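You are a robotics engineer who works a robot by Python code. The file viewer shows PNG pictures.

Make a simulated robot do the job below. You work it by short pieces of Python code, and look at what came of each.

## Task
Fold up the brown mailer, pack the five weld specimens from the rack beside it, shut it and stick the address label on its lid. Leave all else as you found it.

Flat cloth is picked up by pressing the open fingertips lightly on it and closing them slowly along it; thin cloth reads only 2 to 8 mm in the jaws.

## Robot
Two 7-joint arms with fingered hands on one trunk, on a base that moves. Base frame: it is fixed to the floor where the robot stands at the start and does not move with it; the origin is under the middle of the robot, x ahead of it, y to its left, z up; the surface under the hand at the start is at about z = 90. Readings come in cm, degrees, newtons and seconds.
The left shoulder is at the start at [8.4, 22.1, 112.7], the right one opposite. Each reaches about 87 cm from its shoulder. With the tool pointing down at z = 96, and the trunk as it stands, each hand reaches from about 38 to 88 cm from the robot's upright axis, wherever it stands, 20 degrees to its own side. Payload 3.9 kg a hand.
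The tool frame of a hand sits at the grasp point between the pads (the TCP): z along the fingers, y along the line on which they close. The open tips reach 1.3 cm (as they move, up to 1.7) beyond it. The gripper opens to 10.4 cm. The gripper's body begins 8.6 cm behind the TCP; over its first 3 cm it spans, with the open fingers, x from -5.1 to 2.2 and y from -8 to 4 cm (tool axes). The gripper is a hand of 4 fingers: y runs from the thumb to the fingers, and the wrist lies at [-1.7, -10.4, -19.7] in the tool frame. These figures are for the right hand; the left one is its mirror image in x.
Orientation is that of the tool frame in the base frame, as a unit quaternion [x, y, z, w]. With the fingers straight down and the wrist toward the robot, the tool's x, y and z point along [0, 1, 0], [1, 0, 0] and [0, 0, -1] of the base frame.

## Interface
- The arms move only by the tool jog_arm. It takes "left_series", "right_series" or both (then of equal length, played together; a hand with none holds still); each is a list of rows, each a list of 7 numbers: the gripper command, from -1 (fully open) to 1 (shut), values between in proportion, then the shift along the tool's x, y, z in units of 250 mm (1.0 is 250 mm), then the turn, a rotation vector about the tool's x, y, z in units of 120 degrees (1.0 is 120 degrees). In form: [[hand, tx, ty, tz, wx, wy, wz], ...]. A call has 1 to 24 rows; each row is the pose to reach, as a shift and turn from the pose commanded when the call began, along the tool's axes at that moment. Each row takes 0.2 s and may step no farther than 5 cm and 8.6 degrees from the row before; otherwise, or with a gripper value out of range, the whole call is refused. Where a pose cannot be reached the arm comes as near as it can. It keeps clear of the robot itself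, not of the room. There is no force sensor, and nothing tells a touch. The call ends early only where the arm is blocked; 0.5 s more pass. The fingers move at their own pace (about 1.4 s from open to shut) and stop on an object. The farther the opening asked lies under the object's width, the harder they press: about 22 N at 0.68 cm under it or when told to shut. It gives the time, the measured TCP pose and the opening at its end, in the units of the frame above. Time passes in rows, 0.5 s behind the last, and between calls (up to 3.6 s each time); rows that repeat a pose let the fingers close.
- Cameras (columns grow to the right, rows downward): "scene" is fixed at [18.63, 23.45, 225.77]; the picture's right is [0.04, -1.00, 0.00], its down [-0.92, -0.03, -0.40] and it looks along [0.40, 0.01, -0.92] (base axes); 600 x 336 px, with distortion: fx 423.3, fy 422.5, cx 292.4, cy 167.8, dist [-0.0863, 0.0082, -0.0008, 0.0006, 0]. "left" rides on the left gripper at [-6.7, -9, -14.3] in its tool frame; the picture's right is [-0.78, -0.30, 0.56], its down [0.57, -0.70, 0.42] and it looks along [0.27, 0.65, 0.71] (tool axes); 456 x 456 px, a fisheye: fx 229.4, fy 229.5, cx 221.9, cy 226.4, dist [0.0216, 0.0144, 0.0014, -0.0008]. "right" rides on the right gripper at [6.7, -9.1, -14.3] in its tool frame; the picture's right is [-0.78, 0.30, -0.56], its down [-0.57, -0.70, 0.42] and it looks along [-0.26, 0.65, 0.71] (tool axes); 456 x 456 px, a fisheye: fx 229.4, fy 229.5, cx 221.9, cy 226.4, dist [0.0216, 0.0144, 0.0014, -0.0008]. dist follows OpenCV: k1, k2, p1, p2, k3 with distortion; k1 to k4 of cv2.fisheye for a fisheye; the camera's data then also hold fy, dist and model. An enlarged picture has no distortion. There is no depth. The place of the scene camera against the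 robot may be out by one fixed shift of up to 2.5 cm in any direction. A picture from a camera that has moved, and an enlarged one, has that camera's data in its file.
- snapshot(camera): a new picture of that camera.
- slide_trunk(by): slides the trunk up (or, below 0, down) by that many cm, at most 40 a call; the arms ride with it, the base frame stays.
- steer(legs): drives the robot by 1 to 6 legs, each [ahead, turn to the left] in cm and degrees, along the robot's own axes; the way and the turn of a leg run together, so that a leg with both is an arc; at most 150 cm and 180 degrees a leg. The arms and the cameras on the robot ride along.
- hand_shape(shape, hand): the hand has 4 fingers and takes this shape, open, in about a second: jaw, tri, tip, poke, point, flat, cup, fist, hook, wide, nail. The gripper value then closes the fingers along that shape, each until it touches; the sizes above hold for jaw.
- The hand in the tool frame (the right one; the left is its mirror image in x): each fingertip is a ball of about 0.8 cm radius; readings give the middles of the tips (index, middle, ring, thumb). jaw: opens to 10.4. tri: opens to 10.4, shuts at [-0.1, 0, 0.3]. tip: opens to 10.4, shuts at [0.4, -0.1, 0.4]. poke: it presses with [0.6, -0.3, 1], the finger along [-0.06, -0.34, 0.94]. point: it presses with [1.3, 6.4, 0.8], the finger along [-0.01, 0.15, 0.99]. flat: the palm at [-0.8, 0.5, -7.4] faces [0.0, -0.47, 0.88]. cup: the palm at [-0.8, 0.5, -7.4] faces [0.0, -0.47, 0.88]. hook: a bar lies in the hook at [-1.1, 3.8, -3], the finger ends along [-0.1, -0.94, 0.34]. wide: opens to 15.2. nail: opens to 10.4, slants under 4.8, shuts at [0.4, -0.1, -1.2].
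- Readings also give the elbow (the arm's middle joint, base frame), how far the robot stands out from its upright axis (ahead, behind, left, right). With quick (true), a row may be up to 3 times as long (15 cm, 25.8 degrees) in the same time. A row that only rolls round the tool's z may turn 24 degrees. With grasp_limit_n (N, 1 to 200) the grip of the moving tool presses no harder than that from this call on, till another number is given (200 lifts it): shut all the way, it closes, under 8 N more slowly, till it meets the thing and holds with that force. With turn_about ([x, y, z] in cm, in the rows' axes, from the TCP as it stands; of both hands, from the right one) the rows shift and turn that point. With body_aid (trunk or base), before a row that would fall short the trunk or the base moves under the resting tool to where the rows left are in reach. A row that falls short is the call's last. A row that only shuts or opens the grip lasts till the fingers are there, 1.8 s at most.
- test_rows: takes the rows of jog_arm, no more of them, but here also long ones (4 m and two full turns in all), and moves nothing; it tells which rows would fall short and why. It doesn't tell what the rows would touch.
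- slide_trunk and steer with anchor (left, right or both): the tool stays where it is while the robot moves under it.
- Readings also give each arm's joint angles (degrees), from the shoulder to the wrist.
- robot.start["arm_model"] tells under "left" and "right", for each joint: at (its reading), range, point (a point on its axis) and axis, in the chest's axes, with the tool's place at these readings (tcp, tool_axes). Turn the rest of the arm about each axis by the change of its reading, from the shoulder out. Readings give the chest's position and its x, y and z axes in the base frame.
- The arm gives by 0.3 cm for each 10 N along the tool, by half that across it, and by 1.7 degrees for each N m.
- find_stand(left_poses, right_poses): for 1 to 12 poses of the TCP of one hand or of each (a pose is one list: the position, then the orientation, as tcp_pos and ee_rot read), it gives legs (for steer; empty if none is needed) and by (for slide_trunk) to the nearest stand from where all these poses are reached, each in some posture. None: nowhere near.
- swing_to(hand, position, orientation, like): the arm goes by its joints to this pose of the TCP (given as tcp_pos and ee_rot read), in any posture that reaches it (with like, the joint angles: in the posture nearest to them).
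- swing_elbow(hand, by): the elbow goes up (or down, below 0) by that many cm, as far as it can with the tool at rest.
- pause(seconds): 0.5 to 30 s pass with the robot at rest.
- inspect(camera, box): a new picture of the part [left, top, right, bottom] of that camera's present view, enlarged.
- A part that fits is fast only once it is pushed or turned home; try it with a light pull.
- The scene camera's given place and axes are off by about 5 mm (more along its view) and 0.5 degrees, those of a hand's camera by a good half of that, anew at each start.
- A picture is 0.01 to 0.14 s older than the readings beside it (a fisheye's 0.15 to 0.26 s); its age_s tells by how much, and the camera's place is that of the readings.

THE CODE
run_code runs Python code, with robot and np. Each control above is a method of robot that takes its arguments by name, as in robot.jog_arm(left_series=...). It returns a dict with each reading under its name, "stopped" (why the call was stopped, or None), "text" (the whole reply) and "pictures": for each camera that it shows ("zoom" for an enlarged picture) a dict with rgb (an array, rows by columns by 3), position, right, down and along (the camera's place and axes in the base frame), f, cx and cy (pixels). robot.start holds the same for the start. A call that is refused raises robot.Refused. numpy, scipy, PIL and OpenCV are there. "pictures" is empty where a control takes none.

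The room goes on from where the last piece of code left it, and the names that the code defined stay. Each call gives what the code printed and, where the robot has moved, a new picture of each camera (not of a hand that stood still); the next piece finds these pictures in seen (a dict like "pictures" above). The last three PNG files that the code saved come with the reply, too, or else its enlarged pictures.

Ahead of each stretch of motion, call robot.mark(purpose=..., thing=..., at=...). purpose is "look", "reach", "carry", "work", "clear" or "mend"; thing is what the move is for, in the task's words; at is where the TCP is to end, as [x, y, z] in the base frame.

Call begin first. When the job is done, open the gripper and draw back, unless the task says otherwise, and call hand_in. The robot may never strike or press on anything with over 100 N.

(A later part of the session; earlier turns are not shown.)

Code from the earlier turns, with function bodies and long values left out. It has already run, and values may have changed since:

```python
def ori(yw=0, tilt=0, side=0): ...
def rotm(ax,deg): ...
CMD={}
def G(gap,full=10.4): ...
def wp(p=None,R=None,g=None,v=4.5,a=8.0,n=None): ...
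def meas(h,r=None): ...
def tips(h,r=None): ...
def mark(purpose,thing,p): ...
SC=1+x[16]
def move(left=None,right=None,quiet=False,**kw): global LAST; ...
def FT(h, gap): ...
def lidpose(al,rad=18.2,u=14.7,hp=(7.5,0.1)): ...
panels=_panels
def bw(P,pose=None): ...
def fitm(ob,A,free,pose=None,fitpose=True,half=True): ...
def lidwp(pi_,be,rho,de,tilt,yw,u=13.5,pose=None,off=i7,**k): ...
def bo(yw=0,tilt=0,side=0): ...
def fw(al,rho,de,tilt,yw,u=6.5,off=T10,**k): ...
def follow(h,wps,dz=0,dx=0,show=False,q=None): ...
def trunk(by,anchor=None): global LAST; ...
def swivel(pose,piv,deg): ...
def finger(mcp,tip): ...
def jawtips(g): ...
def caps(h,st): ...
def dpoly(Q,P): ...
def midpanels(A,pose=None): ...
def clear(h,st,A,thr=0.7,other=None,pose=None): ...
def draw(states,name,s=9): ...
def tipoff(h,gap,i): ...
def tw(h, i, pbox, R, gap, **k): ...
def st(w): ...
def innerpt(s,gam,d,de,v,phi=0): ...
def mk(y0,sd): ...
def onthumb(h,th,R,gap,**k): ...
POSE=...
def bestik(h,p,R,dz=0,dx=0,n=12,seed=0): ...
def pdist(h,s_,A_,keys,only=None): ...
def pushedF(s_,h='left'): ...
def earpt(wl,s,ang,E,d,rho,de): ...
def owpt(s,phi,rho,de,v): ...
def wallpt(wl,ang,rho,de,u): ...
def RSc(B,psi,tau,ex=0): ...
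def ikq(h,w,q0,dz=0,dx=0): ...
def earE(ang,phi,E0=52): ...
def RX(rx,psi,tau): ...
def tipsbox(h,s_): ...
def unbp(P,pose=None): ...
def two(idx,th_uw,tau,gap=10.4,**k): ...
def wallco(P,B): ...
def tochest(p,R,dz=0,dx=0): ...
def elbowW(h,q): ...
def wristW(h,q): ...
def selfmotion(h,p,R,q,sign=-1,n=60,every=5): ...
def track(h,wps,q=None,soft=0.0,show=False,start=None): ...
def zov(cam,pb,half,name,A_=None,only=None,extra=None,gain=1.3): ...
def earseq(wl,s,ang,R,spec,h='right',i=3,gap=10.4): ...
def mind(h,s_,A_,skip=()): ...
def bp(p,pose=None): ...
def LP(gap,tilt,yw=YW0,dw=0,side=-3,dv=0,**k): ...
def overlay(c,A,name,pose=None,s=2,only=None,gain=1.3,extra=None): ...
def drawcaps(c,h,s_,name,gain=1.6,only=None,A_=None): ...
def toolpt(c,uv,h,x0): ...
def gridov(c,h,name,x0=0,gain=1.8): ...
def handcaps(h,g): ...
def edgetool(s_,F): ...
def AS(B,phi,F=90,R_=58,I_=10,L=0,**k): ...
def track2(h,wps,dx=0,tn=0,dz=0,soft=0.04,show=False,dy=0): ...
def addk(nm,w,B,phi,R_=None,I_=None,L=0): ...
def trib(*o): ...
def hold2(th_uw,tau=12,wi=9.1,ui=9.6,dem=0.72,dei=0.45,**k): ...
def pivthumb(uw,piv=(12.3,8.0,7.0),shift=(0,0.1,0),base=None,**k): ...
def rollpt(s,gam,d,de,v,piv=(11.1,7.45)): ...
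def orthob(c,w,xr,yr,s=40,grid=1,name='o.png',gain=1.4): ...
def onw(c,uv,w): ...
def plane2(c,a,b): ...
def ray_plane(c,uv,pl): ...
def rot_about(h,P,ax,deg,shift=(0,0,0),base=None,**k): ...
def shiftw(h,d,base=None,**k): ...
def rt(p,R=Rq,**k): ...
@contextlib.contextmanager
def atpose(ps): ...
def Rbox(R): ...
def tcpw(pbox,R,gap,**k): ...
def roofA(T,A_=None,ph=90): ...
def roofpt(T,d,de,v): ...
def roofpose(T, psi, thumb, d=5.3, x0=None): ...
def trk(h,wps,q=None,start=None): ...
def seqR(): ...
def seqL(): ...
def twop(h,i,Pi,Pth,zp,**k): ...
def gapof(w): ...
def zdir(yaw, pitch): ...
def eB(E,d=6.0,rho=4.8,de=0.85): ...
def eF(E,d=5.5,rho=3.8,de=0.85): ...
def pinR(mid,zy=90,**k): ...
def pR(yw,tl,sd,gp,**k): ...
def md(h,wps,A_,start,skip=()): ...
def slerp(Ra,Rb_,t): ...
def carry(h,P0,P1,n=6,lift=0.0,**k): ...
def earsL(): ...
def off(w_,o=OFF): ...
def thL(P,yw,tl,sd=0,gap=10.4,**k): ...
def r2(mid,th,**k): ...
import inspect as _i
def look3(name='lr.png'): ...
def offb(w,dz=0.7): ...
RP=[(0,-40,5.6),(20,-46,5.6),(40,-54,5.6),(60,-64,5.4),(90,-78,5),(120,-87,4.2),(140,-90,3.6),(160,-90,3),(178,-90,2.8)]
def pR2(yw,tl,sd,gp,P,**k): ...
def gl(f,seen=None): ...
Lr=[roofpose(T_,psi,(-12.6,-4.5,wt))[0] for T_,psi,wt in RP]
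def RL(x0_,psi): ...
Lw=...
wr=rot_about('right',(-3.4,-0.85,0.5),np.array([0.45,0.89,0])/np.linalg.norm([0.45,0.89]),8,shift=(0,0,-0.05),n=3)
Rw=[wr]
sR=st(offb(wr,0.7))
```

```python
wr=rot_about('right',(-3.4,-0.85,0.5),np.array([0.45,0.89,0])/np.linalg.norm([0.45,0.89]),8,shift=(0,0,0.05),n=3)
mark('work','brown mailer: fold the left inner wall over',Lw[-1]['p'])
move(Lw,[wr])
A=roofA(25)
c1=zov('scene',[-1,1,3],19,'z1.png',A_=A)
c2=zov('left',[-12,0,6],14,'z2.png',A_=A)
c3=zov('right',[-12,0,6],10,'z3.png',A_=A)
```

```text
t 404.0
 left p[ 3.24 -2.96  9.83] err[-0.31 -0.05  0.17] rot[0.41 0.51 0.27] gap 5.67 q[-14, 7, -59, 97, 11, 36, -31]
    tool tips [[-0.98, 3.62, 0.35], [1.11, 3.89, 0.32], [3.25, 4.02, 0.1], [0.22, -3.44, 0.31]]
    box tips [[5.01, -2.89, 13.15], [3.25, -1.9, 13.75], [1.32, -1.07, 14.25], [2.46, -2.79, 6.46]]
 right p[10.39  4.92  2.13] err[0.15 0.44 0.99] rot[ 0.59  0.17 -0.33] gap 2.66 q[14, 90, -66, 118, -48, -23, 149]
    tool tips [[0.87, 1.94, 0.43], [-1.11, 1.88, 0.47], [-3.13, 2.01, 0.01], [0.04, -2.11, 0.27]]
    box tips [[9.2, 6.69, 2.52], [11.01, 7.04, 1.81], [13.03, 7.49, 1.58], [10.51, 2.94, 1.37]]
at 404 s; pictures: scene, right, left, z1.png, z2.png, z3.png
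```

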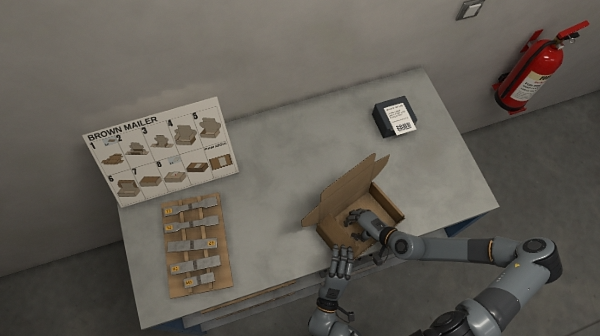

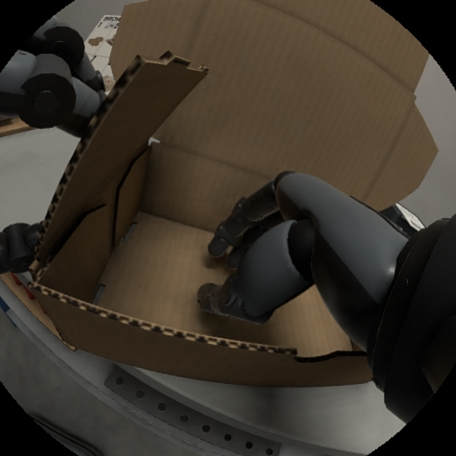

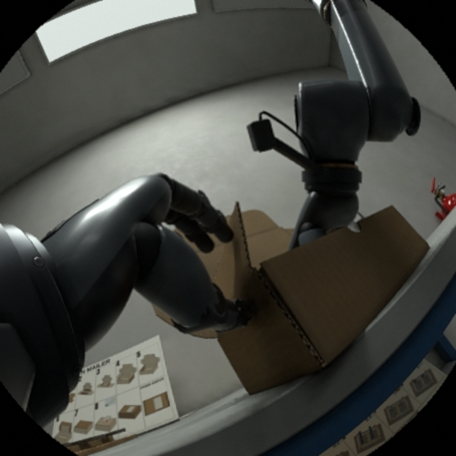

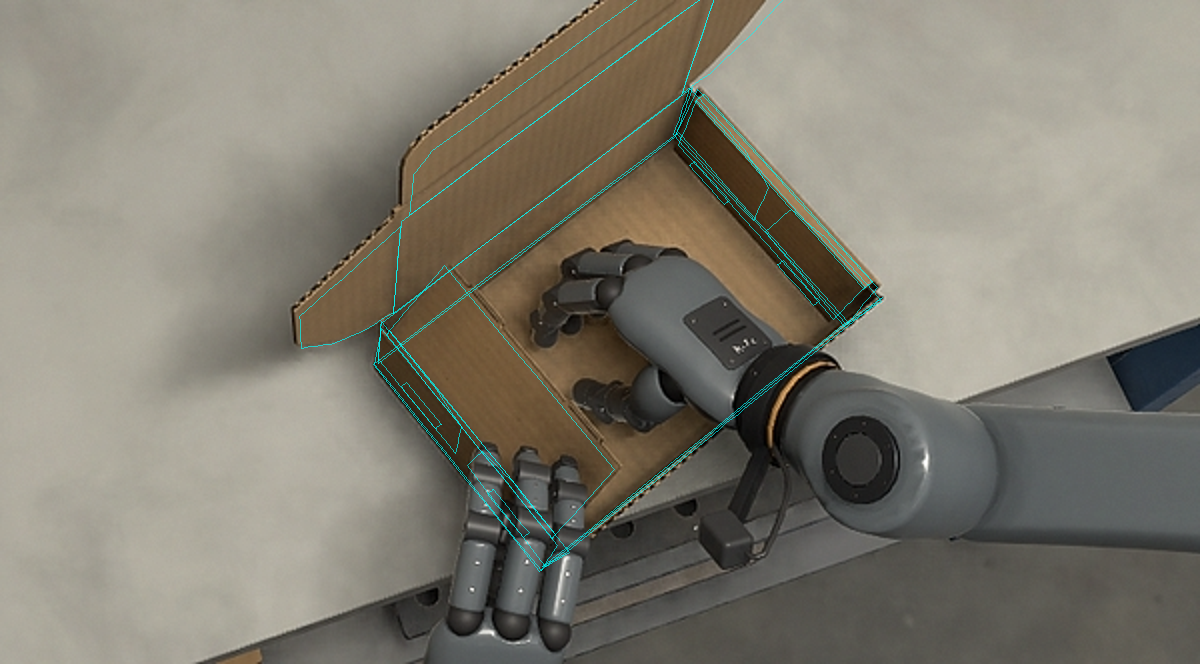

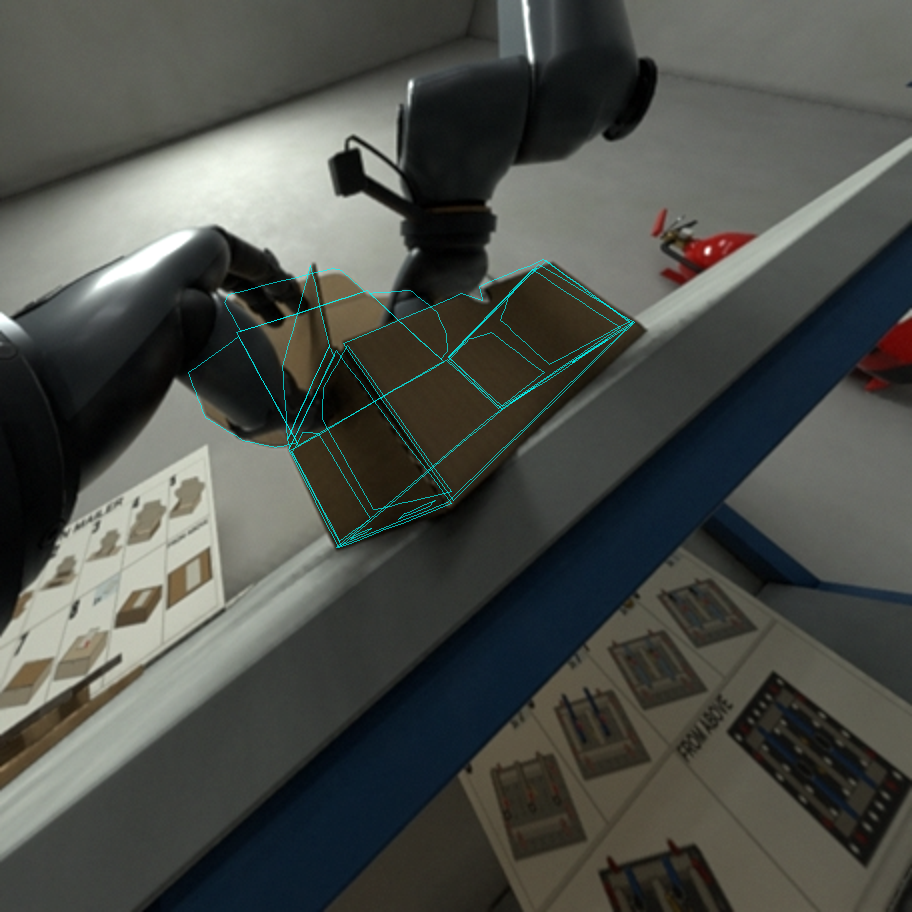

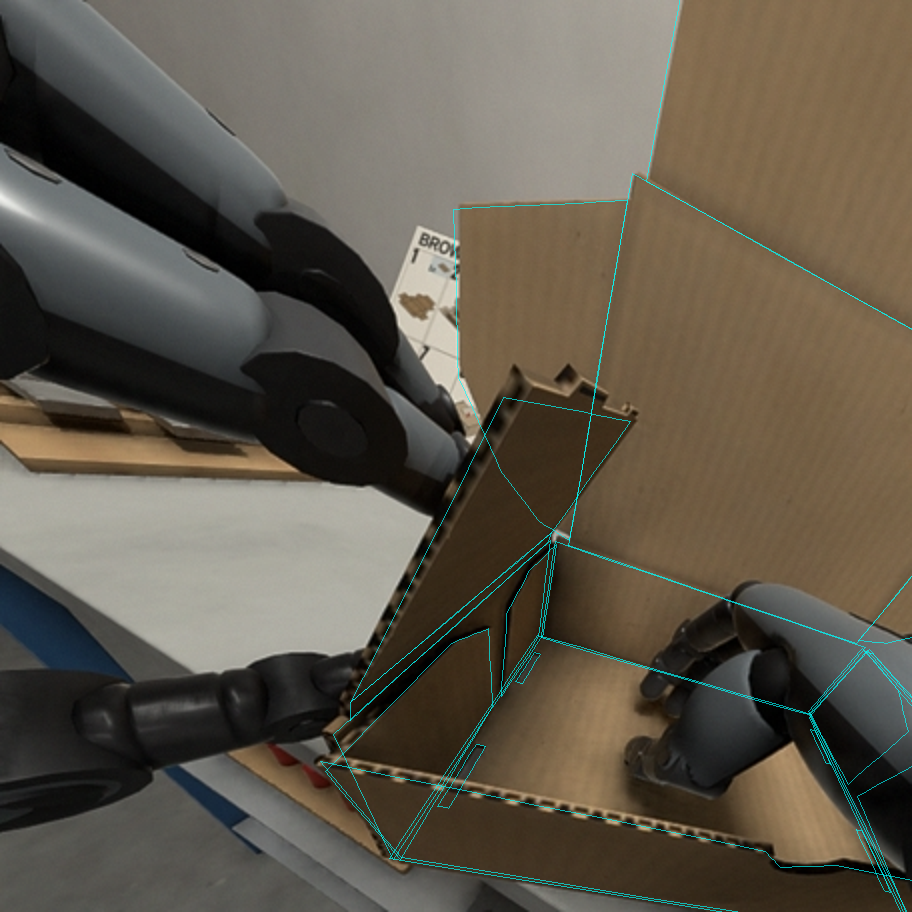

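```python
sR=[meas('right')[0],meas('right')[1],CMD['right'][2]]
RP2=[(42,-54,5.3,5.5,3),(62,-65,5.1,5.5,3),(90,-78,4.8,5.3,4),(120,-87,4.1,5.4,4),(138,-90,3.4,5.8,3),(152,-90,2.8,6.0,2)]
Lw=[]
for T_,psi,wt,d,n in RP2:
    w,x_=roofpose(T_,psi,(-12.65,-4.4,wt),d=d); w['n']=n
    if T_>=90: w['g']=G(gapof(w)+0.35)
    Lw.append(w)
    print(T_,np.round(tipsbox('left',st(w)),1).tolist(),round(gapof(w),1)); print('      L:',clear('left',st(w),roofA(T_),0.6,other=sR)); print('      R:',clear('right',sR,roofA(T_),1.2))
print(track2('left',Lw)); print(gapof(wp(CMD['left'][0],CMD['left'][1],CMD['left'][2])))
```

```text
42 [[-8.4, -5.1, 12.8], [-9.5, -3.4, 13.3], [-11.0, -1.8, 14.0], [-12.7, -4.4, 5.3]] 7.0
      L: idxT/Il:-0.2 thT/Ol:-0.1 thT/EFl:0.2
      R: thT/base:0.3 thT/table:0.5 ringT/base:0.6 ringT/table:0.8 midT/base:0.9 midT/table:1.1
62 [[-6.8, -5.3, 11.4], [-7.5, -3.3, 11.9], [-8.5, -1.5, 12.7], [-12.7, -4.4, 5.1]] 7.0
      L: idxT/Il:-0.2 thT/Ol:-0.1 thT/EFl:0.2
      R: thT/base:0.3 thT/table:0.5 ringT/base:0.6 ringT/table:0.8 midT/base:0.9 midT/table:1.1
90 [[-5.7, -5.4, 8.8], [-5.9, -3.3, 9.1], [-6.4, -1.2, 9.9], [-12.8, -4.4, 4.7]] 6.7
      L: idxT/Il:-0.1 thT/Ol:0.1 midT/Il:0.3 thT/EFl:0.4
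      R: thT/base:0.3 thT/table:0.5 ringT/base:0.6 ringT/table:0.8 midT/base:0.9 midT/table:1.1 thP/Il:1.1
120 [[-5.8, -5.4, 5.8], [-5.8, -3.3, 5.9], [-6.0, -1.2, 6.4], [-12.8, -4.4, 4.1]] 5.7
      L: idxT/Il:0.0 midT/Il:0.1 thT/Ol:0.1 thT/EFl:0.4 ringT/Il:0.4 midM/o_thP:1.3 midT/o_thP:1.4 midM/o_thK:1.4 midT/o_thK:1.5
      R: thT/base:0.3 thT/table:0.5 ringT/base:0.6 ringT/table:0.8 midT/base:0.9 midT/table:1.1 idxM/Il:1.1 idxT/Il:1.1
138 [[-6.4, -5.3, 3.9], [-6.4, -3.3, 3.9], [-6.4, -1.2, 4.3], [-12.8, -4.4, 3.4]] 4.9
      L: midT/Il:0.1 idxT/Il:0.1 thT/Ol:0.1 ringT/Il:0.3 thT/EFl:0.4 midP/o_thP:1.0 midM/o_thP:1.1 midM/o_thK:1.1 midM/o_thM:1.1
      R: thT/base:0.3 thT/table:0.5 ringT/base:0.6 ringT/table:0.8 midT/base:0.9 midT/table:1.1
152 [[-7.3, -5.3, 2.7], [-7.3, -3.3, 2.6], [-7.3, -1.2, 3.1], [-12.8, -4.4, 2.8]] 4.0
      L: thT/Ol:0.1 midT/Il:0.1 idxT/Il:0.1 ringT/Il:0.3 thT/EFl:0.4 midP/o_thK:1.0 midM/o_thK:1.1 midP/o_thP:1.1 midP/o_thM:1.2
      R: thT/base:0.3 thT/table:0.5 ringT/base:0.6 ringT/table:0.8 midT/base:0.9 midT/table:1.1
[30, 31, 33, 34, 36, 34, 32, 31, 30, 30, 30, 30, 31, 33, 34, 36, 37, 36, 36, 35]
6.54
at 404 s; pictures: none, as the robot has not moved
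```

```python
mark('work','brown mailer: fold the left inner wall down inside',Lw[4]['p'])
move(Lw[:5],None)
A=roofA(138)
print(np.round([unbp(t) for t in tips('left')],2))
c1=zov('scene',[-1,1,3],19,'z1.png',A_=A)
c2=zov('left',[-11,-2,5],10,'z2.png',A_=A)
c3=zov('right',[-9,0,4],9,'z3.png',A_=A)
```

```text
t 407.9
 left p[ 5.43 -1.88  4.16] err[-0.19  0.06  0.15] rot[0.49 0.48 0.1 ] gap 4.39 q[33, 13, -62, 105, 38, -62, -4]
    tool tips [[-0.98, 2.97, 0.35], [1.03, 3.01, 0.43], [3.17, 2.69, 0.13], [0.01, -3.01, 0.36]]
    box tips [[8.58, -1.85, 4.1], [7.98, 0.07, 4.04], [6.96, 1.98, 4.33], [2.62, -2.81, 3.5]]
 right p[10.24  4.88  2.05] err[-0.01  0.4   0.91] rot[ 0.59  0.17 -0.33] gap 2.67 q[14, 90, -66, 118, -48, -23, 149]
    tool tips [[0.87, 1.94, 0.43], [-1.11, 1.88, 0.47], [-3.13, 2.01, 0.01], [-0.05, -2.04, 0.21]]
    box tips [[9.05, 6.65, 2.44], [10.86, 7.01, 1.73], [12.87, 7.45, 1.5], [10.45, 2.98, 1.33]]
[[ -6.82  -5.25   4.06]
 [ -6.78  -3.26   4.01]
 [ -7.13  -1.14   4.3 ]
 [-12.73  -4.27   3.47]]
at 408 s; pictures: scene, left, z1.png, z2.png, z3.png
```

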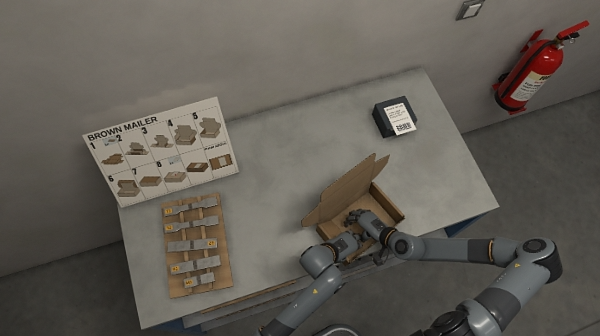

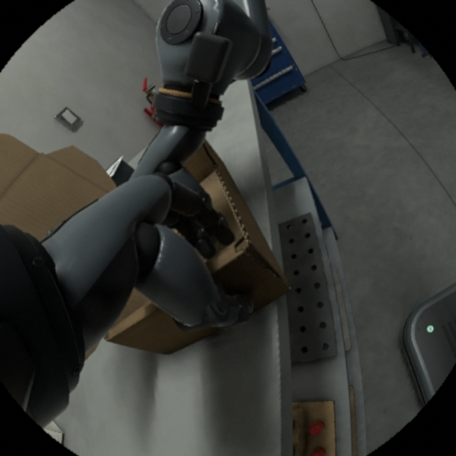

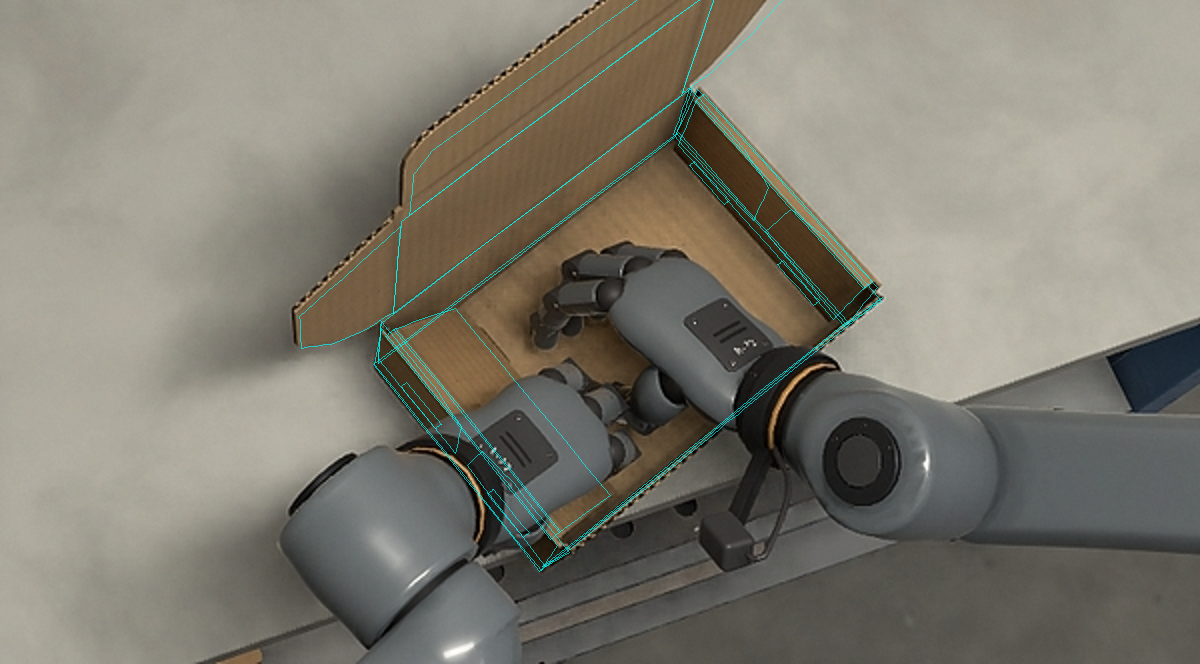

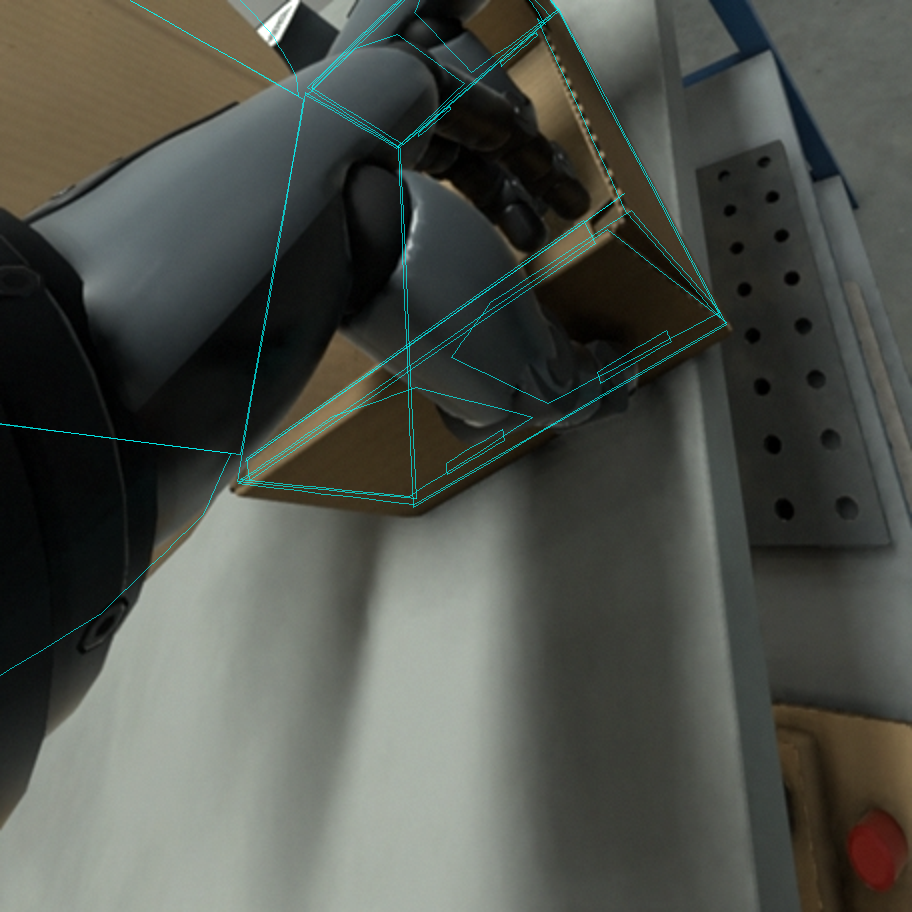

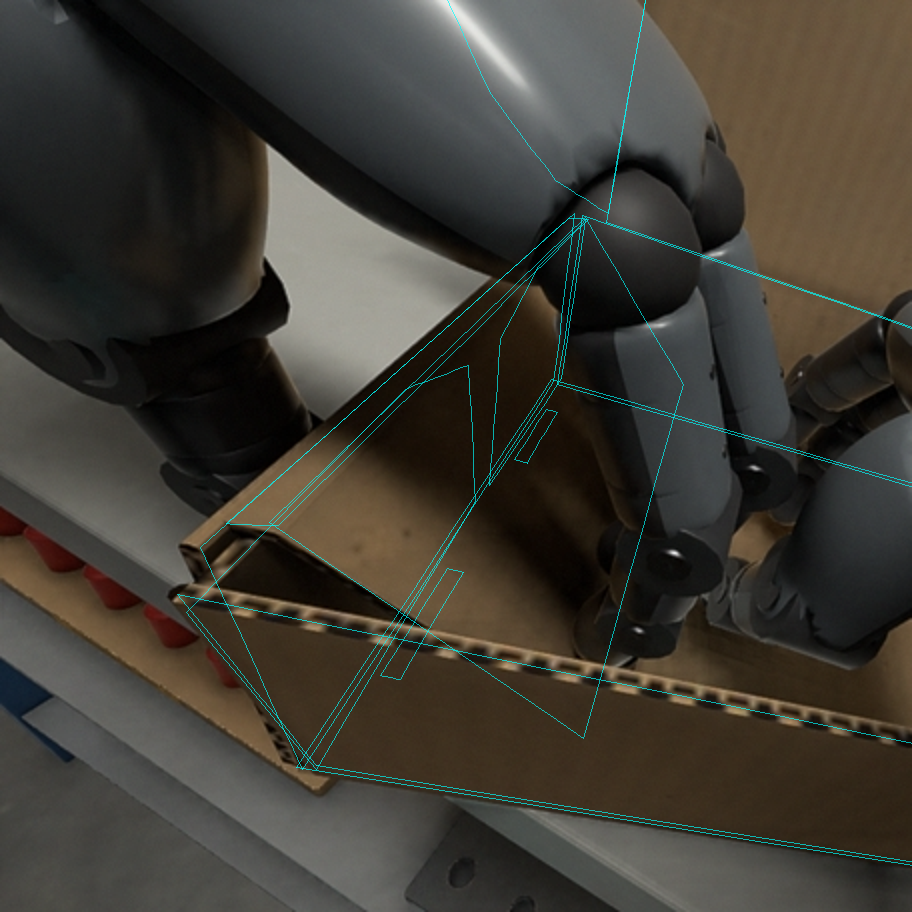

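```python
sR=[meas('right')[0],meas('right')[1],CMD['right'][2]]
def pinL(Pm,Pt,extra=0.0,**k):
    Pm=np.array(Pm,float);Pt=np.array(Pt,float)
    du=Pm[0]-Pt[0]; dw=Pm[2]-Pt[2]
    ang=np.degrees(np.arctan2(dw-0.0,du)); gap=np.hypot(du,dw)*SC-1.65
    w=tw('left',3,Pt,RL(ang+2.0,-90),max(gap,0),**k); w['g']=G(max(gap+extra,0)); return w
Lw=[pinL((-7.5,0,2.6),(-12.7,-4.3,2.7),0.3,n=2),pinL((-8.5,0,1.95),(-12.7,-4.3,2.2),0.3,n=3)]
for w,T_ in zip(Lw,(152,162)):
    print(T_,np.round(tipsbox('left',st(w)),2).tolist(),round(gapof(w),1)); print('      L:',clear('left',st(w),roofA(T_),0.8,other=sR))
w=pinL((-10.1,0,2.0),(-12.65,-4.3,2.25)); print(np.round(tipsbox('left',st(w)),2).tolist(),clear('left',st(w),roofA(179),1.0,other=sR))
print(track2('left',Lw))
```

```text
152 [[-7.4, -5.18, 2.66], [-7.4, -3.21, 2.64], [-7.4, -1.14, 3.06], [-12.85, -4.3, 2.7]] 3.9
      L: midT/Il:0.0 idxT/Il:0.0 thT/Ol:0.1 ringT/Il:0.2 thT/EFl:0.4 midP/o_thK:1.0 midM/o_thK:1.1 midP/o_thP:1.1 midP/o_thM:1.2
162 [[-8.4, -5.13, 1.98], [-8.4, -3.21, 1.96], [-8.39, -1.19, 2.38], [-12.85, -4.3, 2.21]] 2.9
      L: midT/Il:-0.1 idxT/Il:-0.1 ringT/Il:0.1 thT/Ol:0.1 thT/EFl:0.4 thP/Rl:0.8 thP/Ol:0.8 midP/o_thM:1.5 midM/o_thM:1.6
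[[-10.15, -5.04, 1.99], [-10.15, -3.21, 1.97], [-10.12, -1.28, 2.39], [-12.65, -4.3, 2.25]] thT/Ol:-0.1 midT/Il:-0.1 idxT/Il:-0.1 ringT/Il:-0.0 thT/EFl:0.2 midT/EFl:0.4 idxT/EFl:0.4 ringT/EFl:0.5 thT/Il:0.7
[36, 36, 35, 35, 35, 35]
at 408 s; pictures: none, as the robot has not moved
```

```python
Lw=[pinL((-7.5,0,2.7),(-12.7,-4.3,2.9),0.3,n=2),pinL((-8.5,0,2.0),(-12.7,-4.3,2.45),0.3,n=3)]
mark('work','brown mailer: swing the left inner wall toward its slots',Lw[-1]['p'])
move(Lw,None)
A=roofA(162)
print(np.round([unbp(t) for t in tips('left')],2))
c1=zov('scene',[-8,1,3],12,'z1.png',A_=A,only=['NO'])
c2=zov('left',[-11,-2,5],10,'z2.png',A_=A,only=['NO'],gain=1.8)
c3=zov('right',[-9,0,4],9,'z3.png',A_=A,only=['NO'],gain=1.8)
```

```text
t 409.4
 left p[ 4.39 -2.14  2.61] err[-0.28  0.01  0.  ] rot[ 0.37  0.36 -0.1 ] gap 2.93 q[38, 11, -64, 101, 39, -70, -1]
    tool tips [[-0.88, 1.98, 0.34], [1.14, 2.13, 0.31], [3.03, 2.09, 0.06], [0.02, -1.9, 0.17]]
    box tips [[6.51, -2.36, 2.11], [6.01, -0.39, 2.15], [5.4, 1.39, 2.42], [2.57, -2.73, 2.58]]
 right p[10.22  4.89  2.06] err[-0.02  0.41  0.92] rot[ 0.48  0.1  -0.42] gap 2.64 q[14, 90, -66, 118, -48, -23, 149]
    tool tips [[0.87, 1.94, 0.43], [-1.11, 1.88, 0.47], [-3.13, 2.01, 0.01], [-0.05, -2.04, 0.21]]
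    box tips [[9.03, 6.66, 2.45], [10.84, 7.01, 1.73], [12.86, 7.45, 1.51], [10.43, 2.98, 1.34]]
[[ -8.92  -5.07   2.1 ]
 [ -8.77  -3.07   2.13]
 [ -8.79  -1.2    2.4 ]
 [-12.75  -4.18   2.56]]
at 409 s; pictures: scene, left, z1.png, z2.png, z3.png
```

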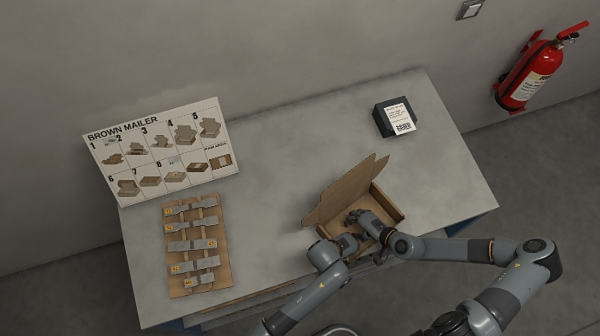

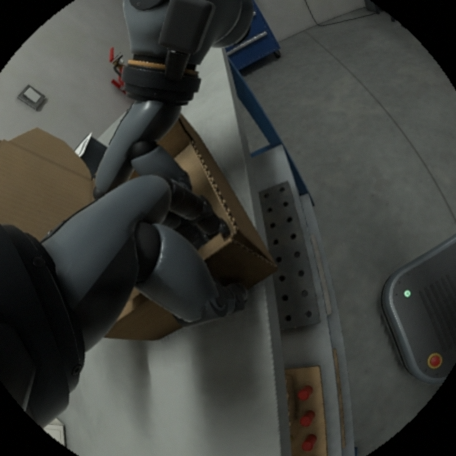

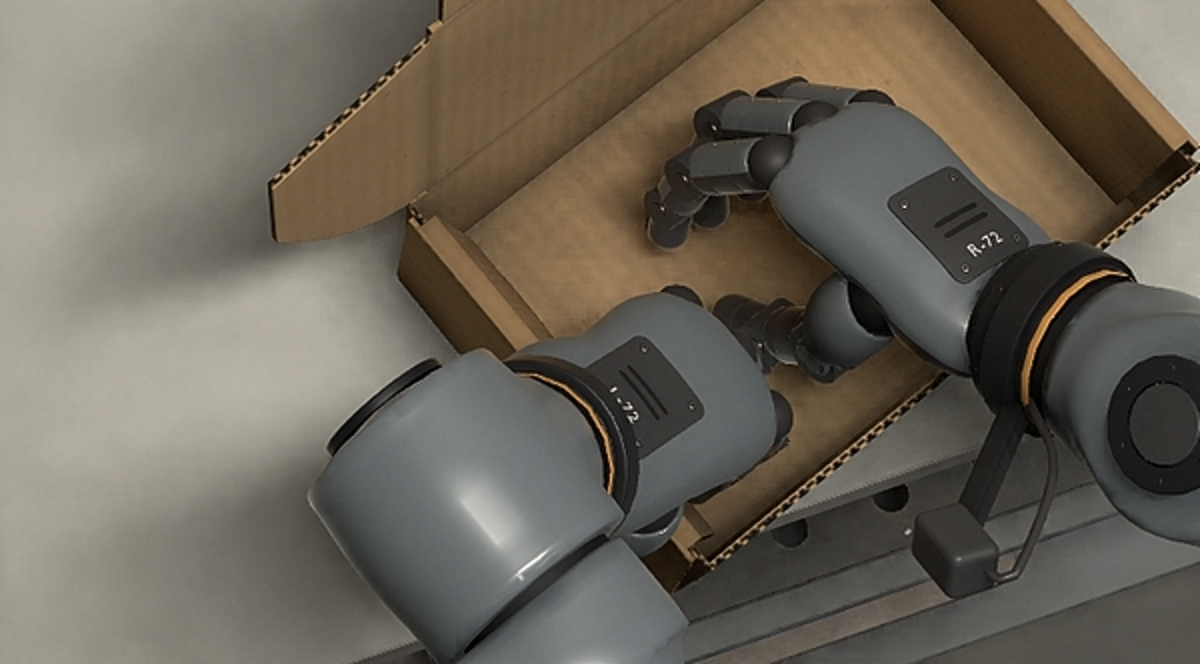

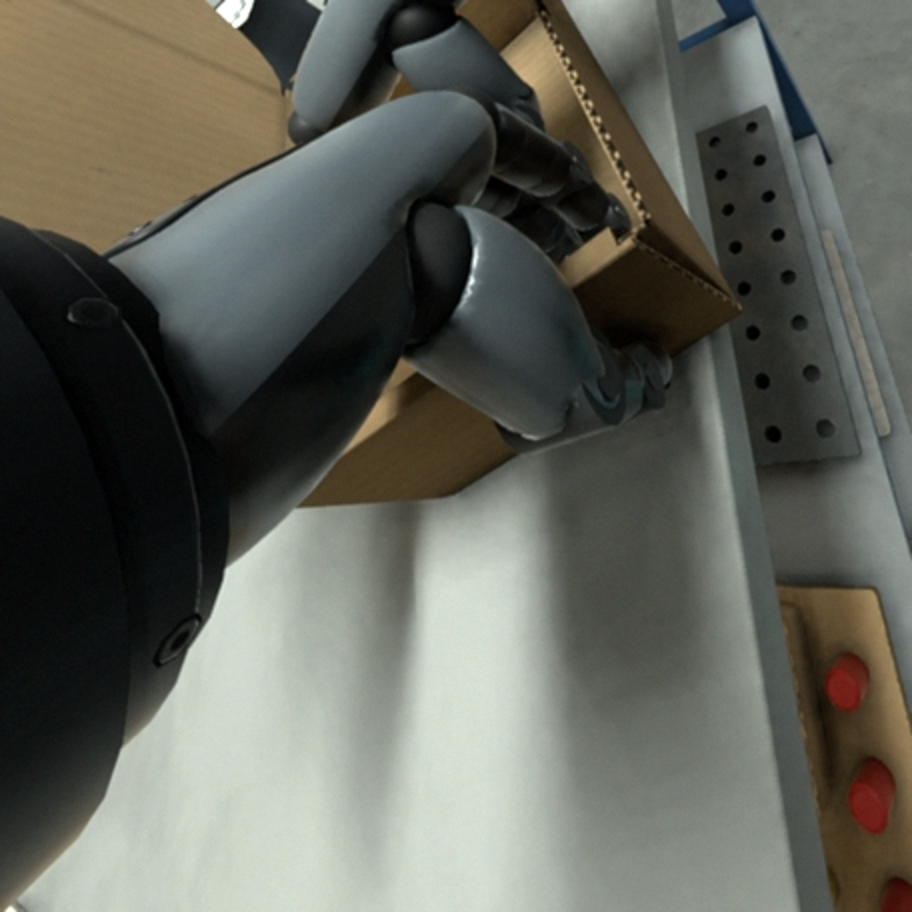

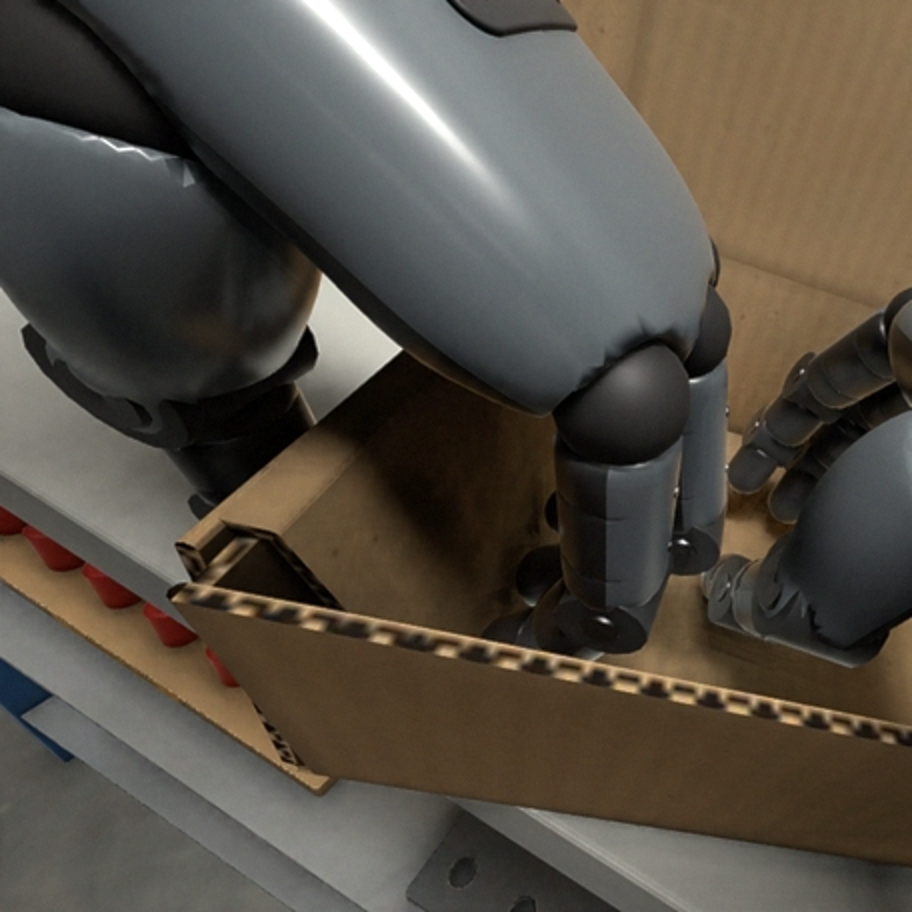

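```python
w1=pinL((-10.15,0,2.3),(-12.65,-4.3,2.75),0.0,n=5)
w2=dict(w1,g=1.0,n=3)
print(np.round(tipsbox('left',st(w1)),2).tolist())
mark('work','brown mailer: press the left inner wall out against the ears',w1['p'])
move([w1,w2],None)
A=roofA(178)
print(np.round([unbp(t) for t in tips('left')],2))
c1=zov('scene',[-8,1,3],12,'z1.png',A_=A,only=['NO'])
c2=zov('left',[-11,-2,5],10,'z2.png',A_=A,only=['NO'],gain=1.8)
c3=zov('right',[-9,0,4],9,'z3.png',A_=A,only=['NO'],gain=1.8)
```

```text
[[-10.2, -5.04, 2.29], [-10.2, -3.21, 2.28], [-10.14, -1.28, 2.69], [-12.65, -4.3, 2.75]]
t 411.8
 left p[ 3.61 -2.35  2.85] err[-0.31  0.06 -0.04] rot[0.27 0.31 0.08] gap 1.49 q[40, 11, -65, 101, 40, -74, 0]
    tool tips [[-0.82, 1.1, 0.19], [1.07, 1.24, 0.2], [3.09, 1.51, -0.11], [0.05, -1.01, 0.1]]
    box tips [[4.88, -2.78, 2.5], [4.4, -0.95, 2.48], [4.05, 1.06, 2.76], [2.63, -2.63, 2.9]]
 right p[10.17  4.87  2.05] err[-0.08  0.39  0.91] rot[ 0.48  0.1  -0.42] gap 2.89 q[14, 90, -66, 118, -48, -23, 149]
    tool tips [[0.87, 1.94, 0.43], [-1.11, 1.88, 0.47], [-3.13, 2.01, 0.01], [-0.05, -2.04, 0.21]]
    box tips [[8.98, 6.64, 2.44], [10.79, 6.99, 1.72], [12.81, 7.43, 1.5], [10.38, 2.96, 1.33]]
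[[-10.6   -4.96   2.48]
 [-10.46  -3.08   2.46]
 [-10.16  -1.08   2.73]
 [-12.66  -4.1    2.88]]
at 412 s; pictures: scene, left, z1.png, z2.png, z3.png
```

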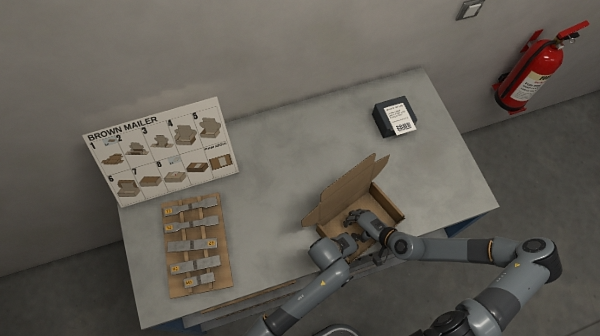

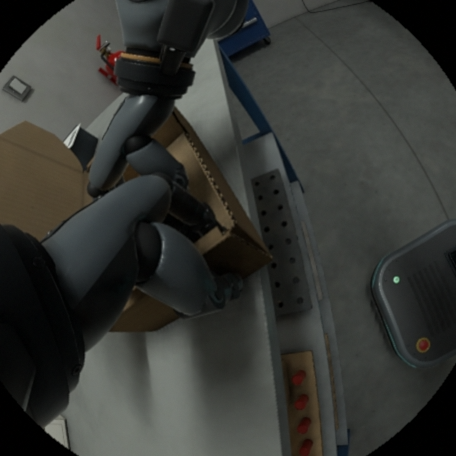

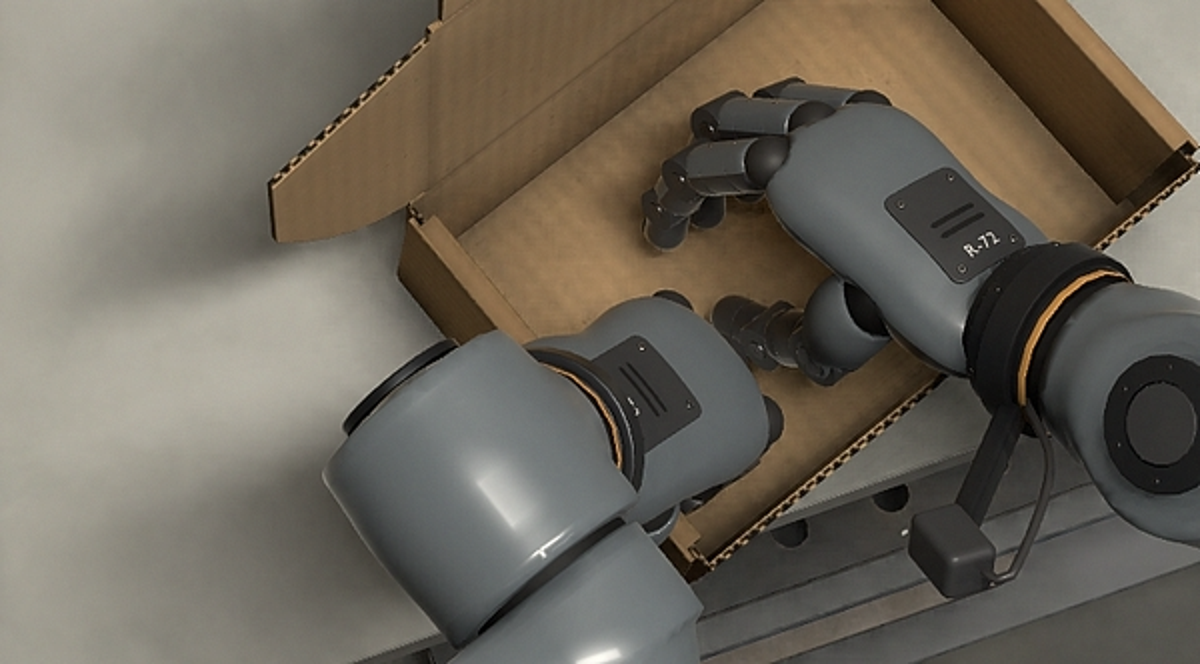

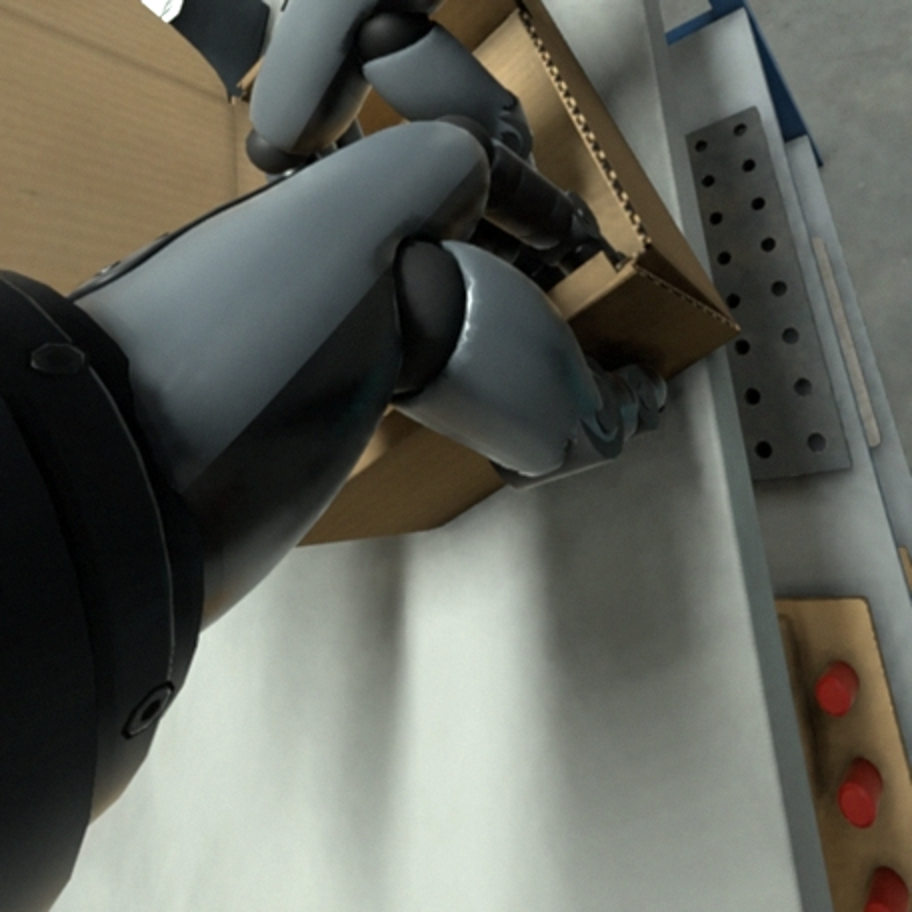

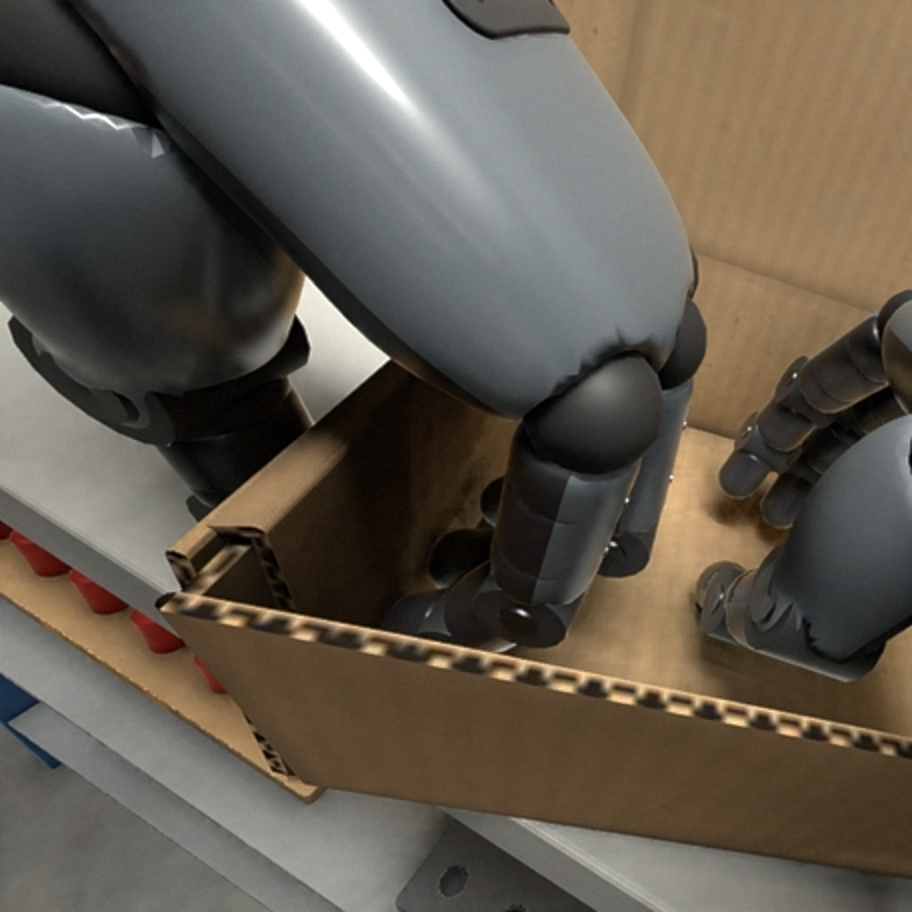

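```python
A=dict(A,Ol=90,Rl=90,Il=90)
c3=zov('right',[-11.3,-7,7.3],2.2,'z3.png',A_=A,gain=1.8)
c2=zov('left',[-11.3,-7,7.3],2.5,'z2.png',A_=A,gain=1.8)
c1=zov('scene',[-11,4,5],6,'z1.png',A_=A,only=['NO'])
print(np.round(panels(A)['Rl'],2),np.round(panels(A)['Il'],2))
```

```text
[[-11.8  -7.    7.4]
 [-11.1  -7.    7.4]
 [-11.1   7.    7.4]
 [-11.8   7.    7.4]] [[-11.2   -7.     7.5 ]
 [-11.2   -6.8    0.35]
 [-11.2    6.8    0.35]
 [-11.2    7.     7.5 ]]
at 412 s; pictures: z3.png, z2.png, z1.png
```

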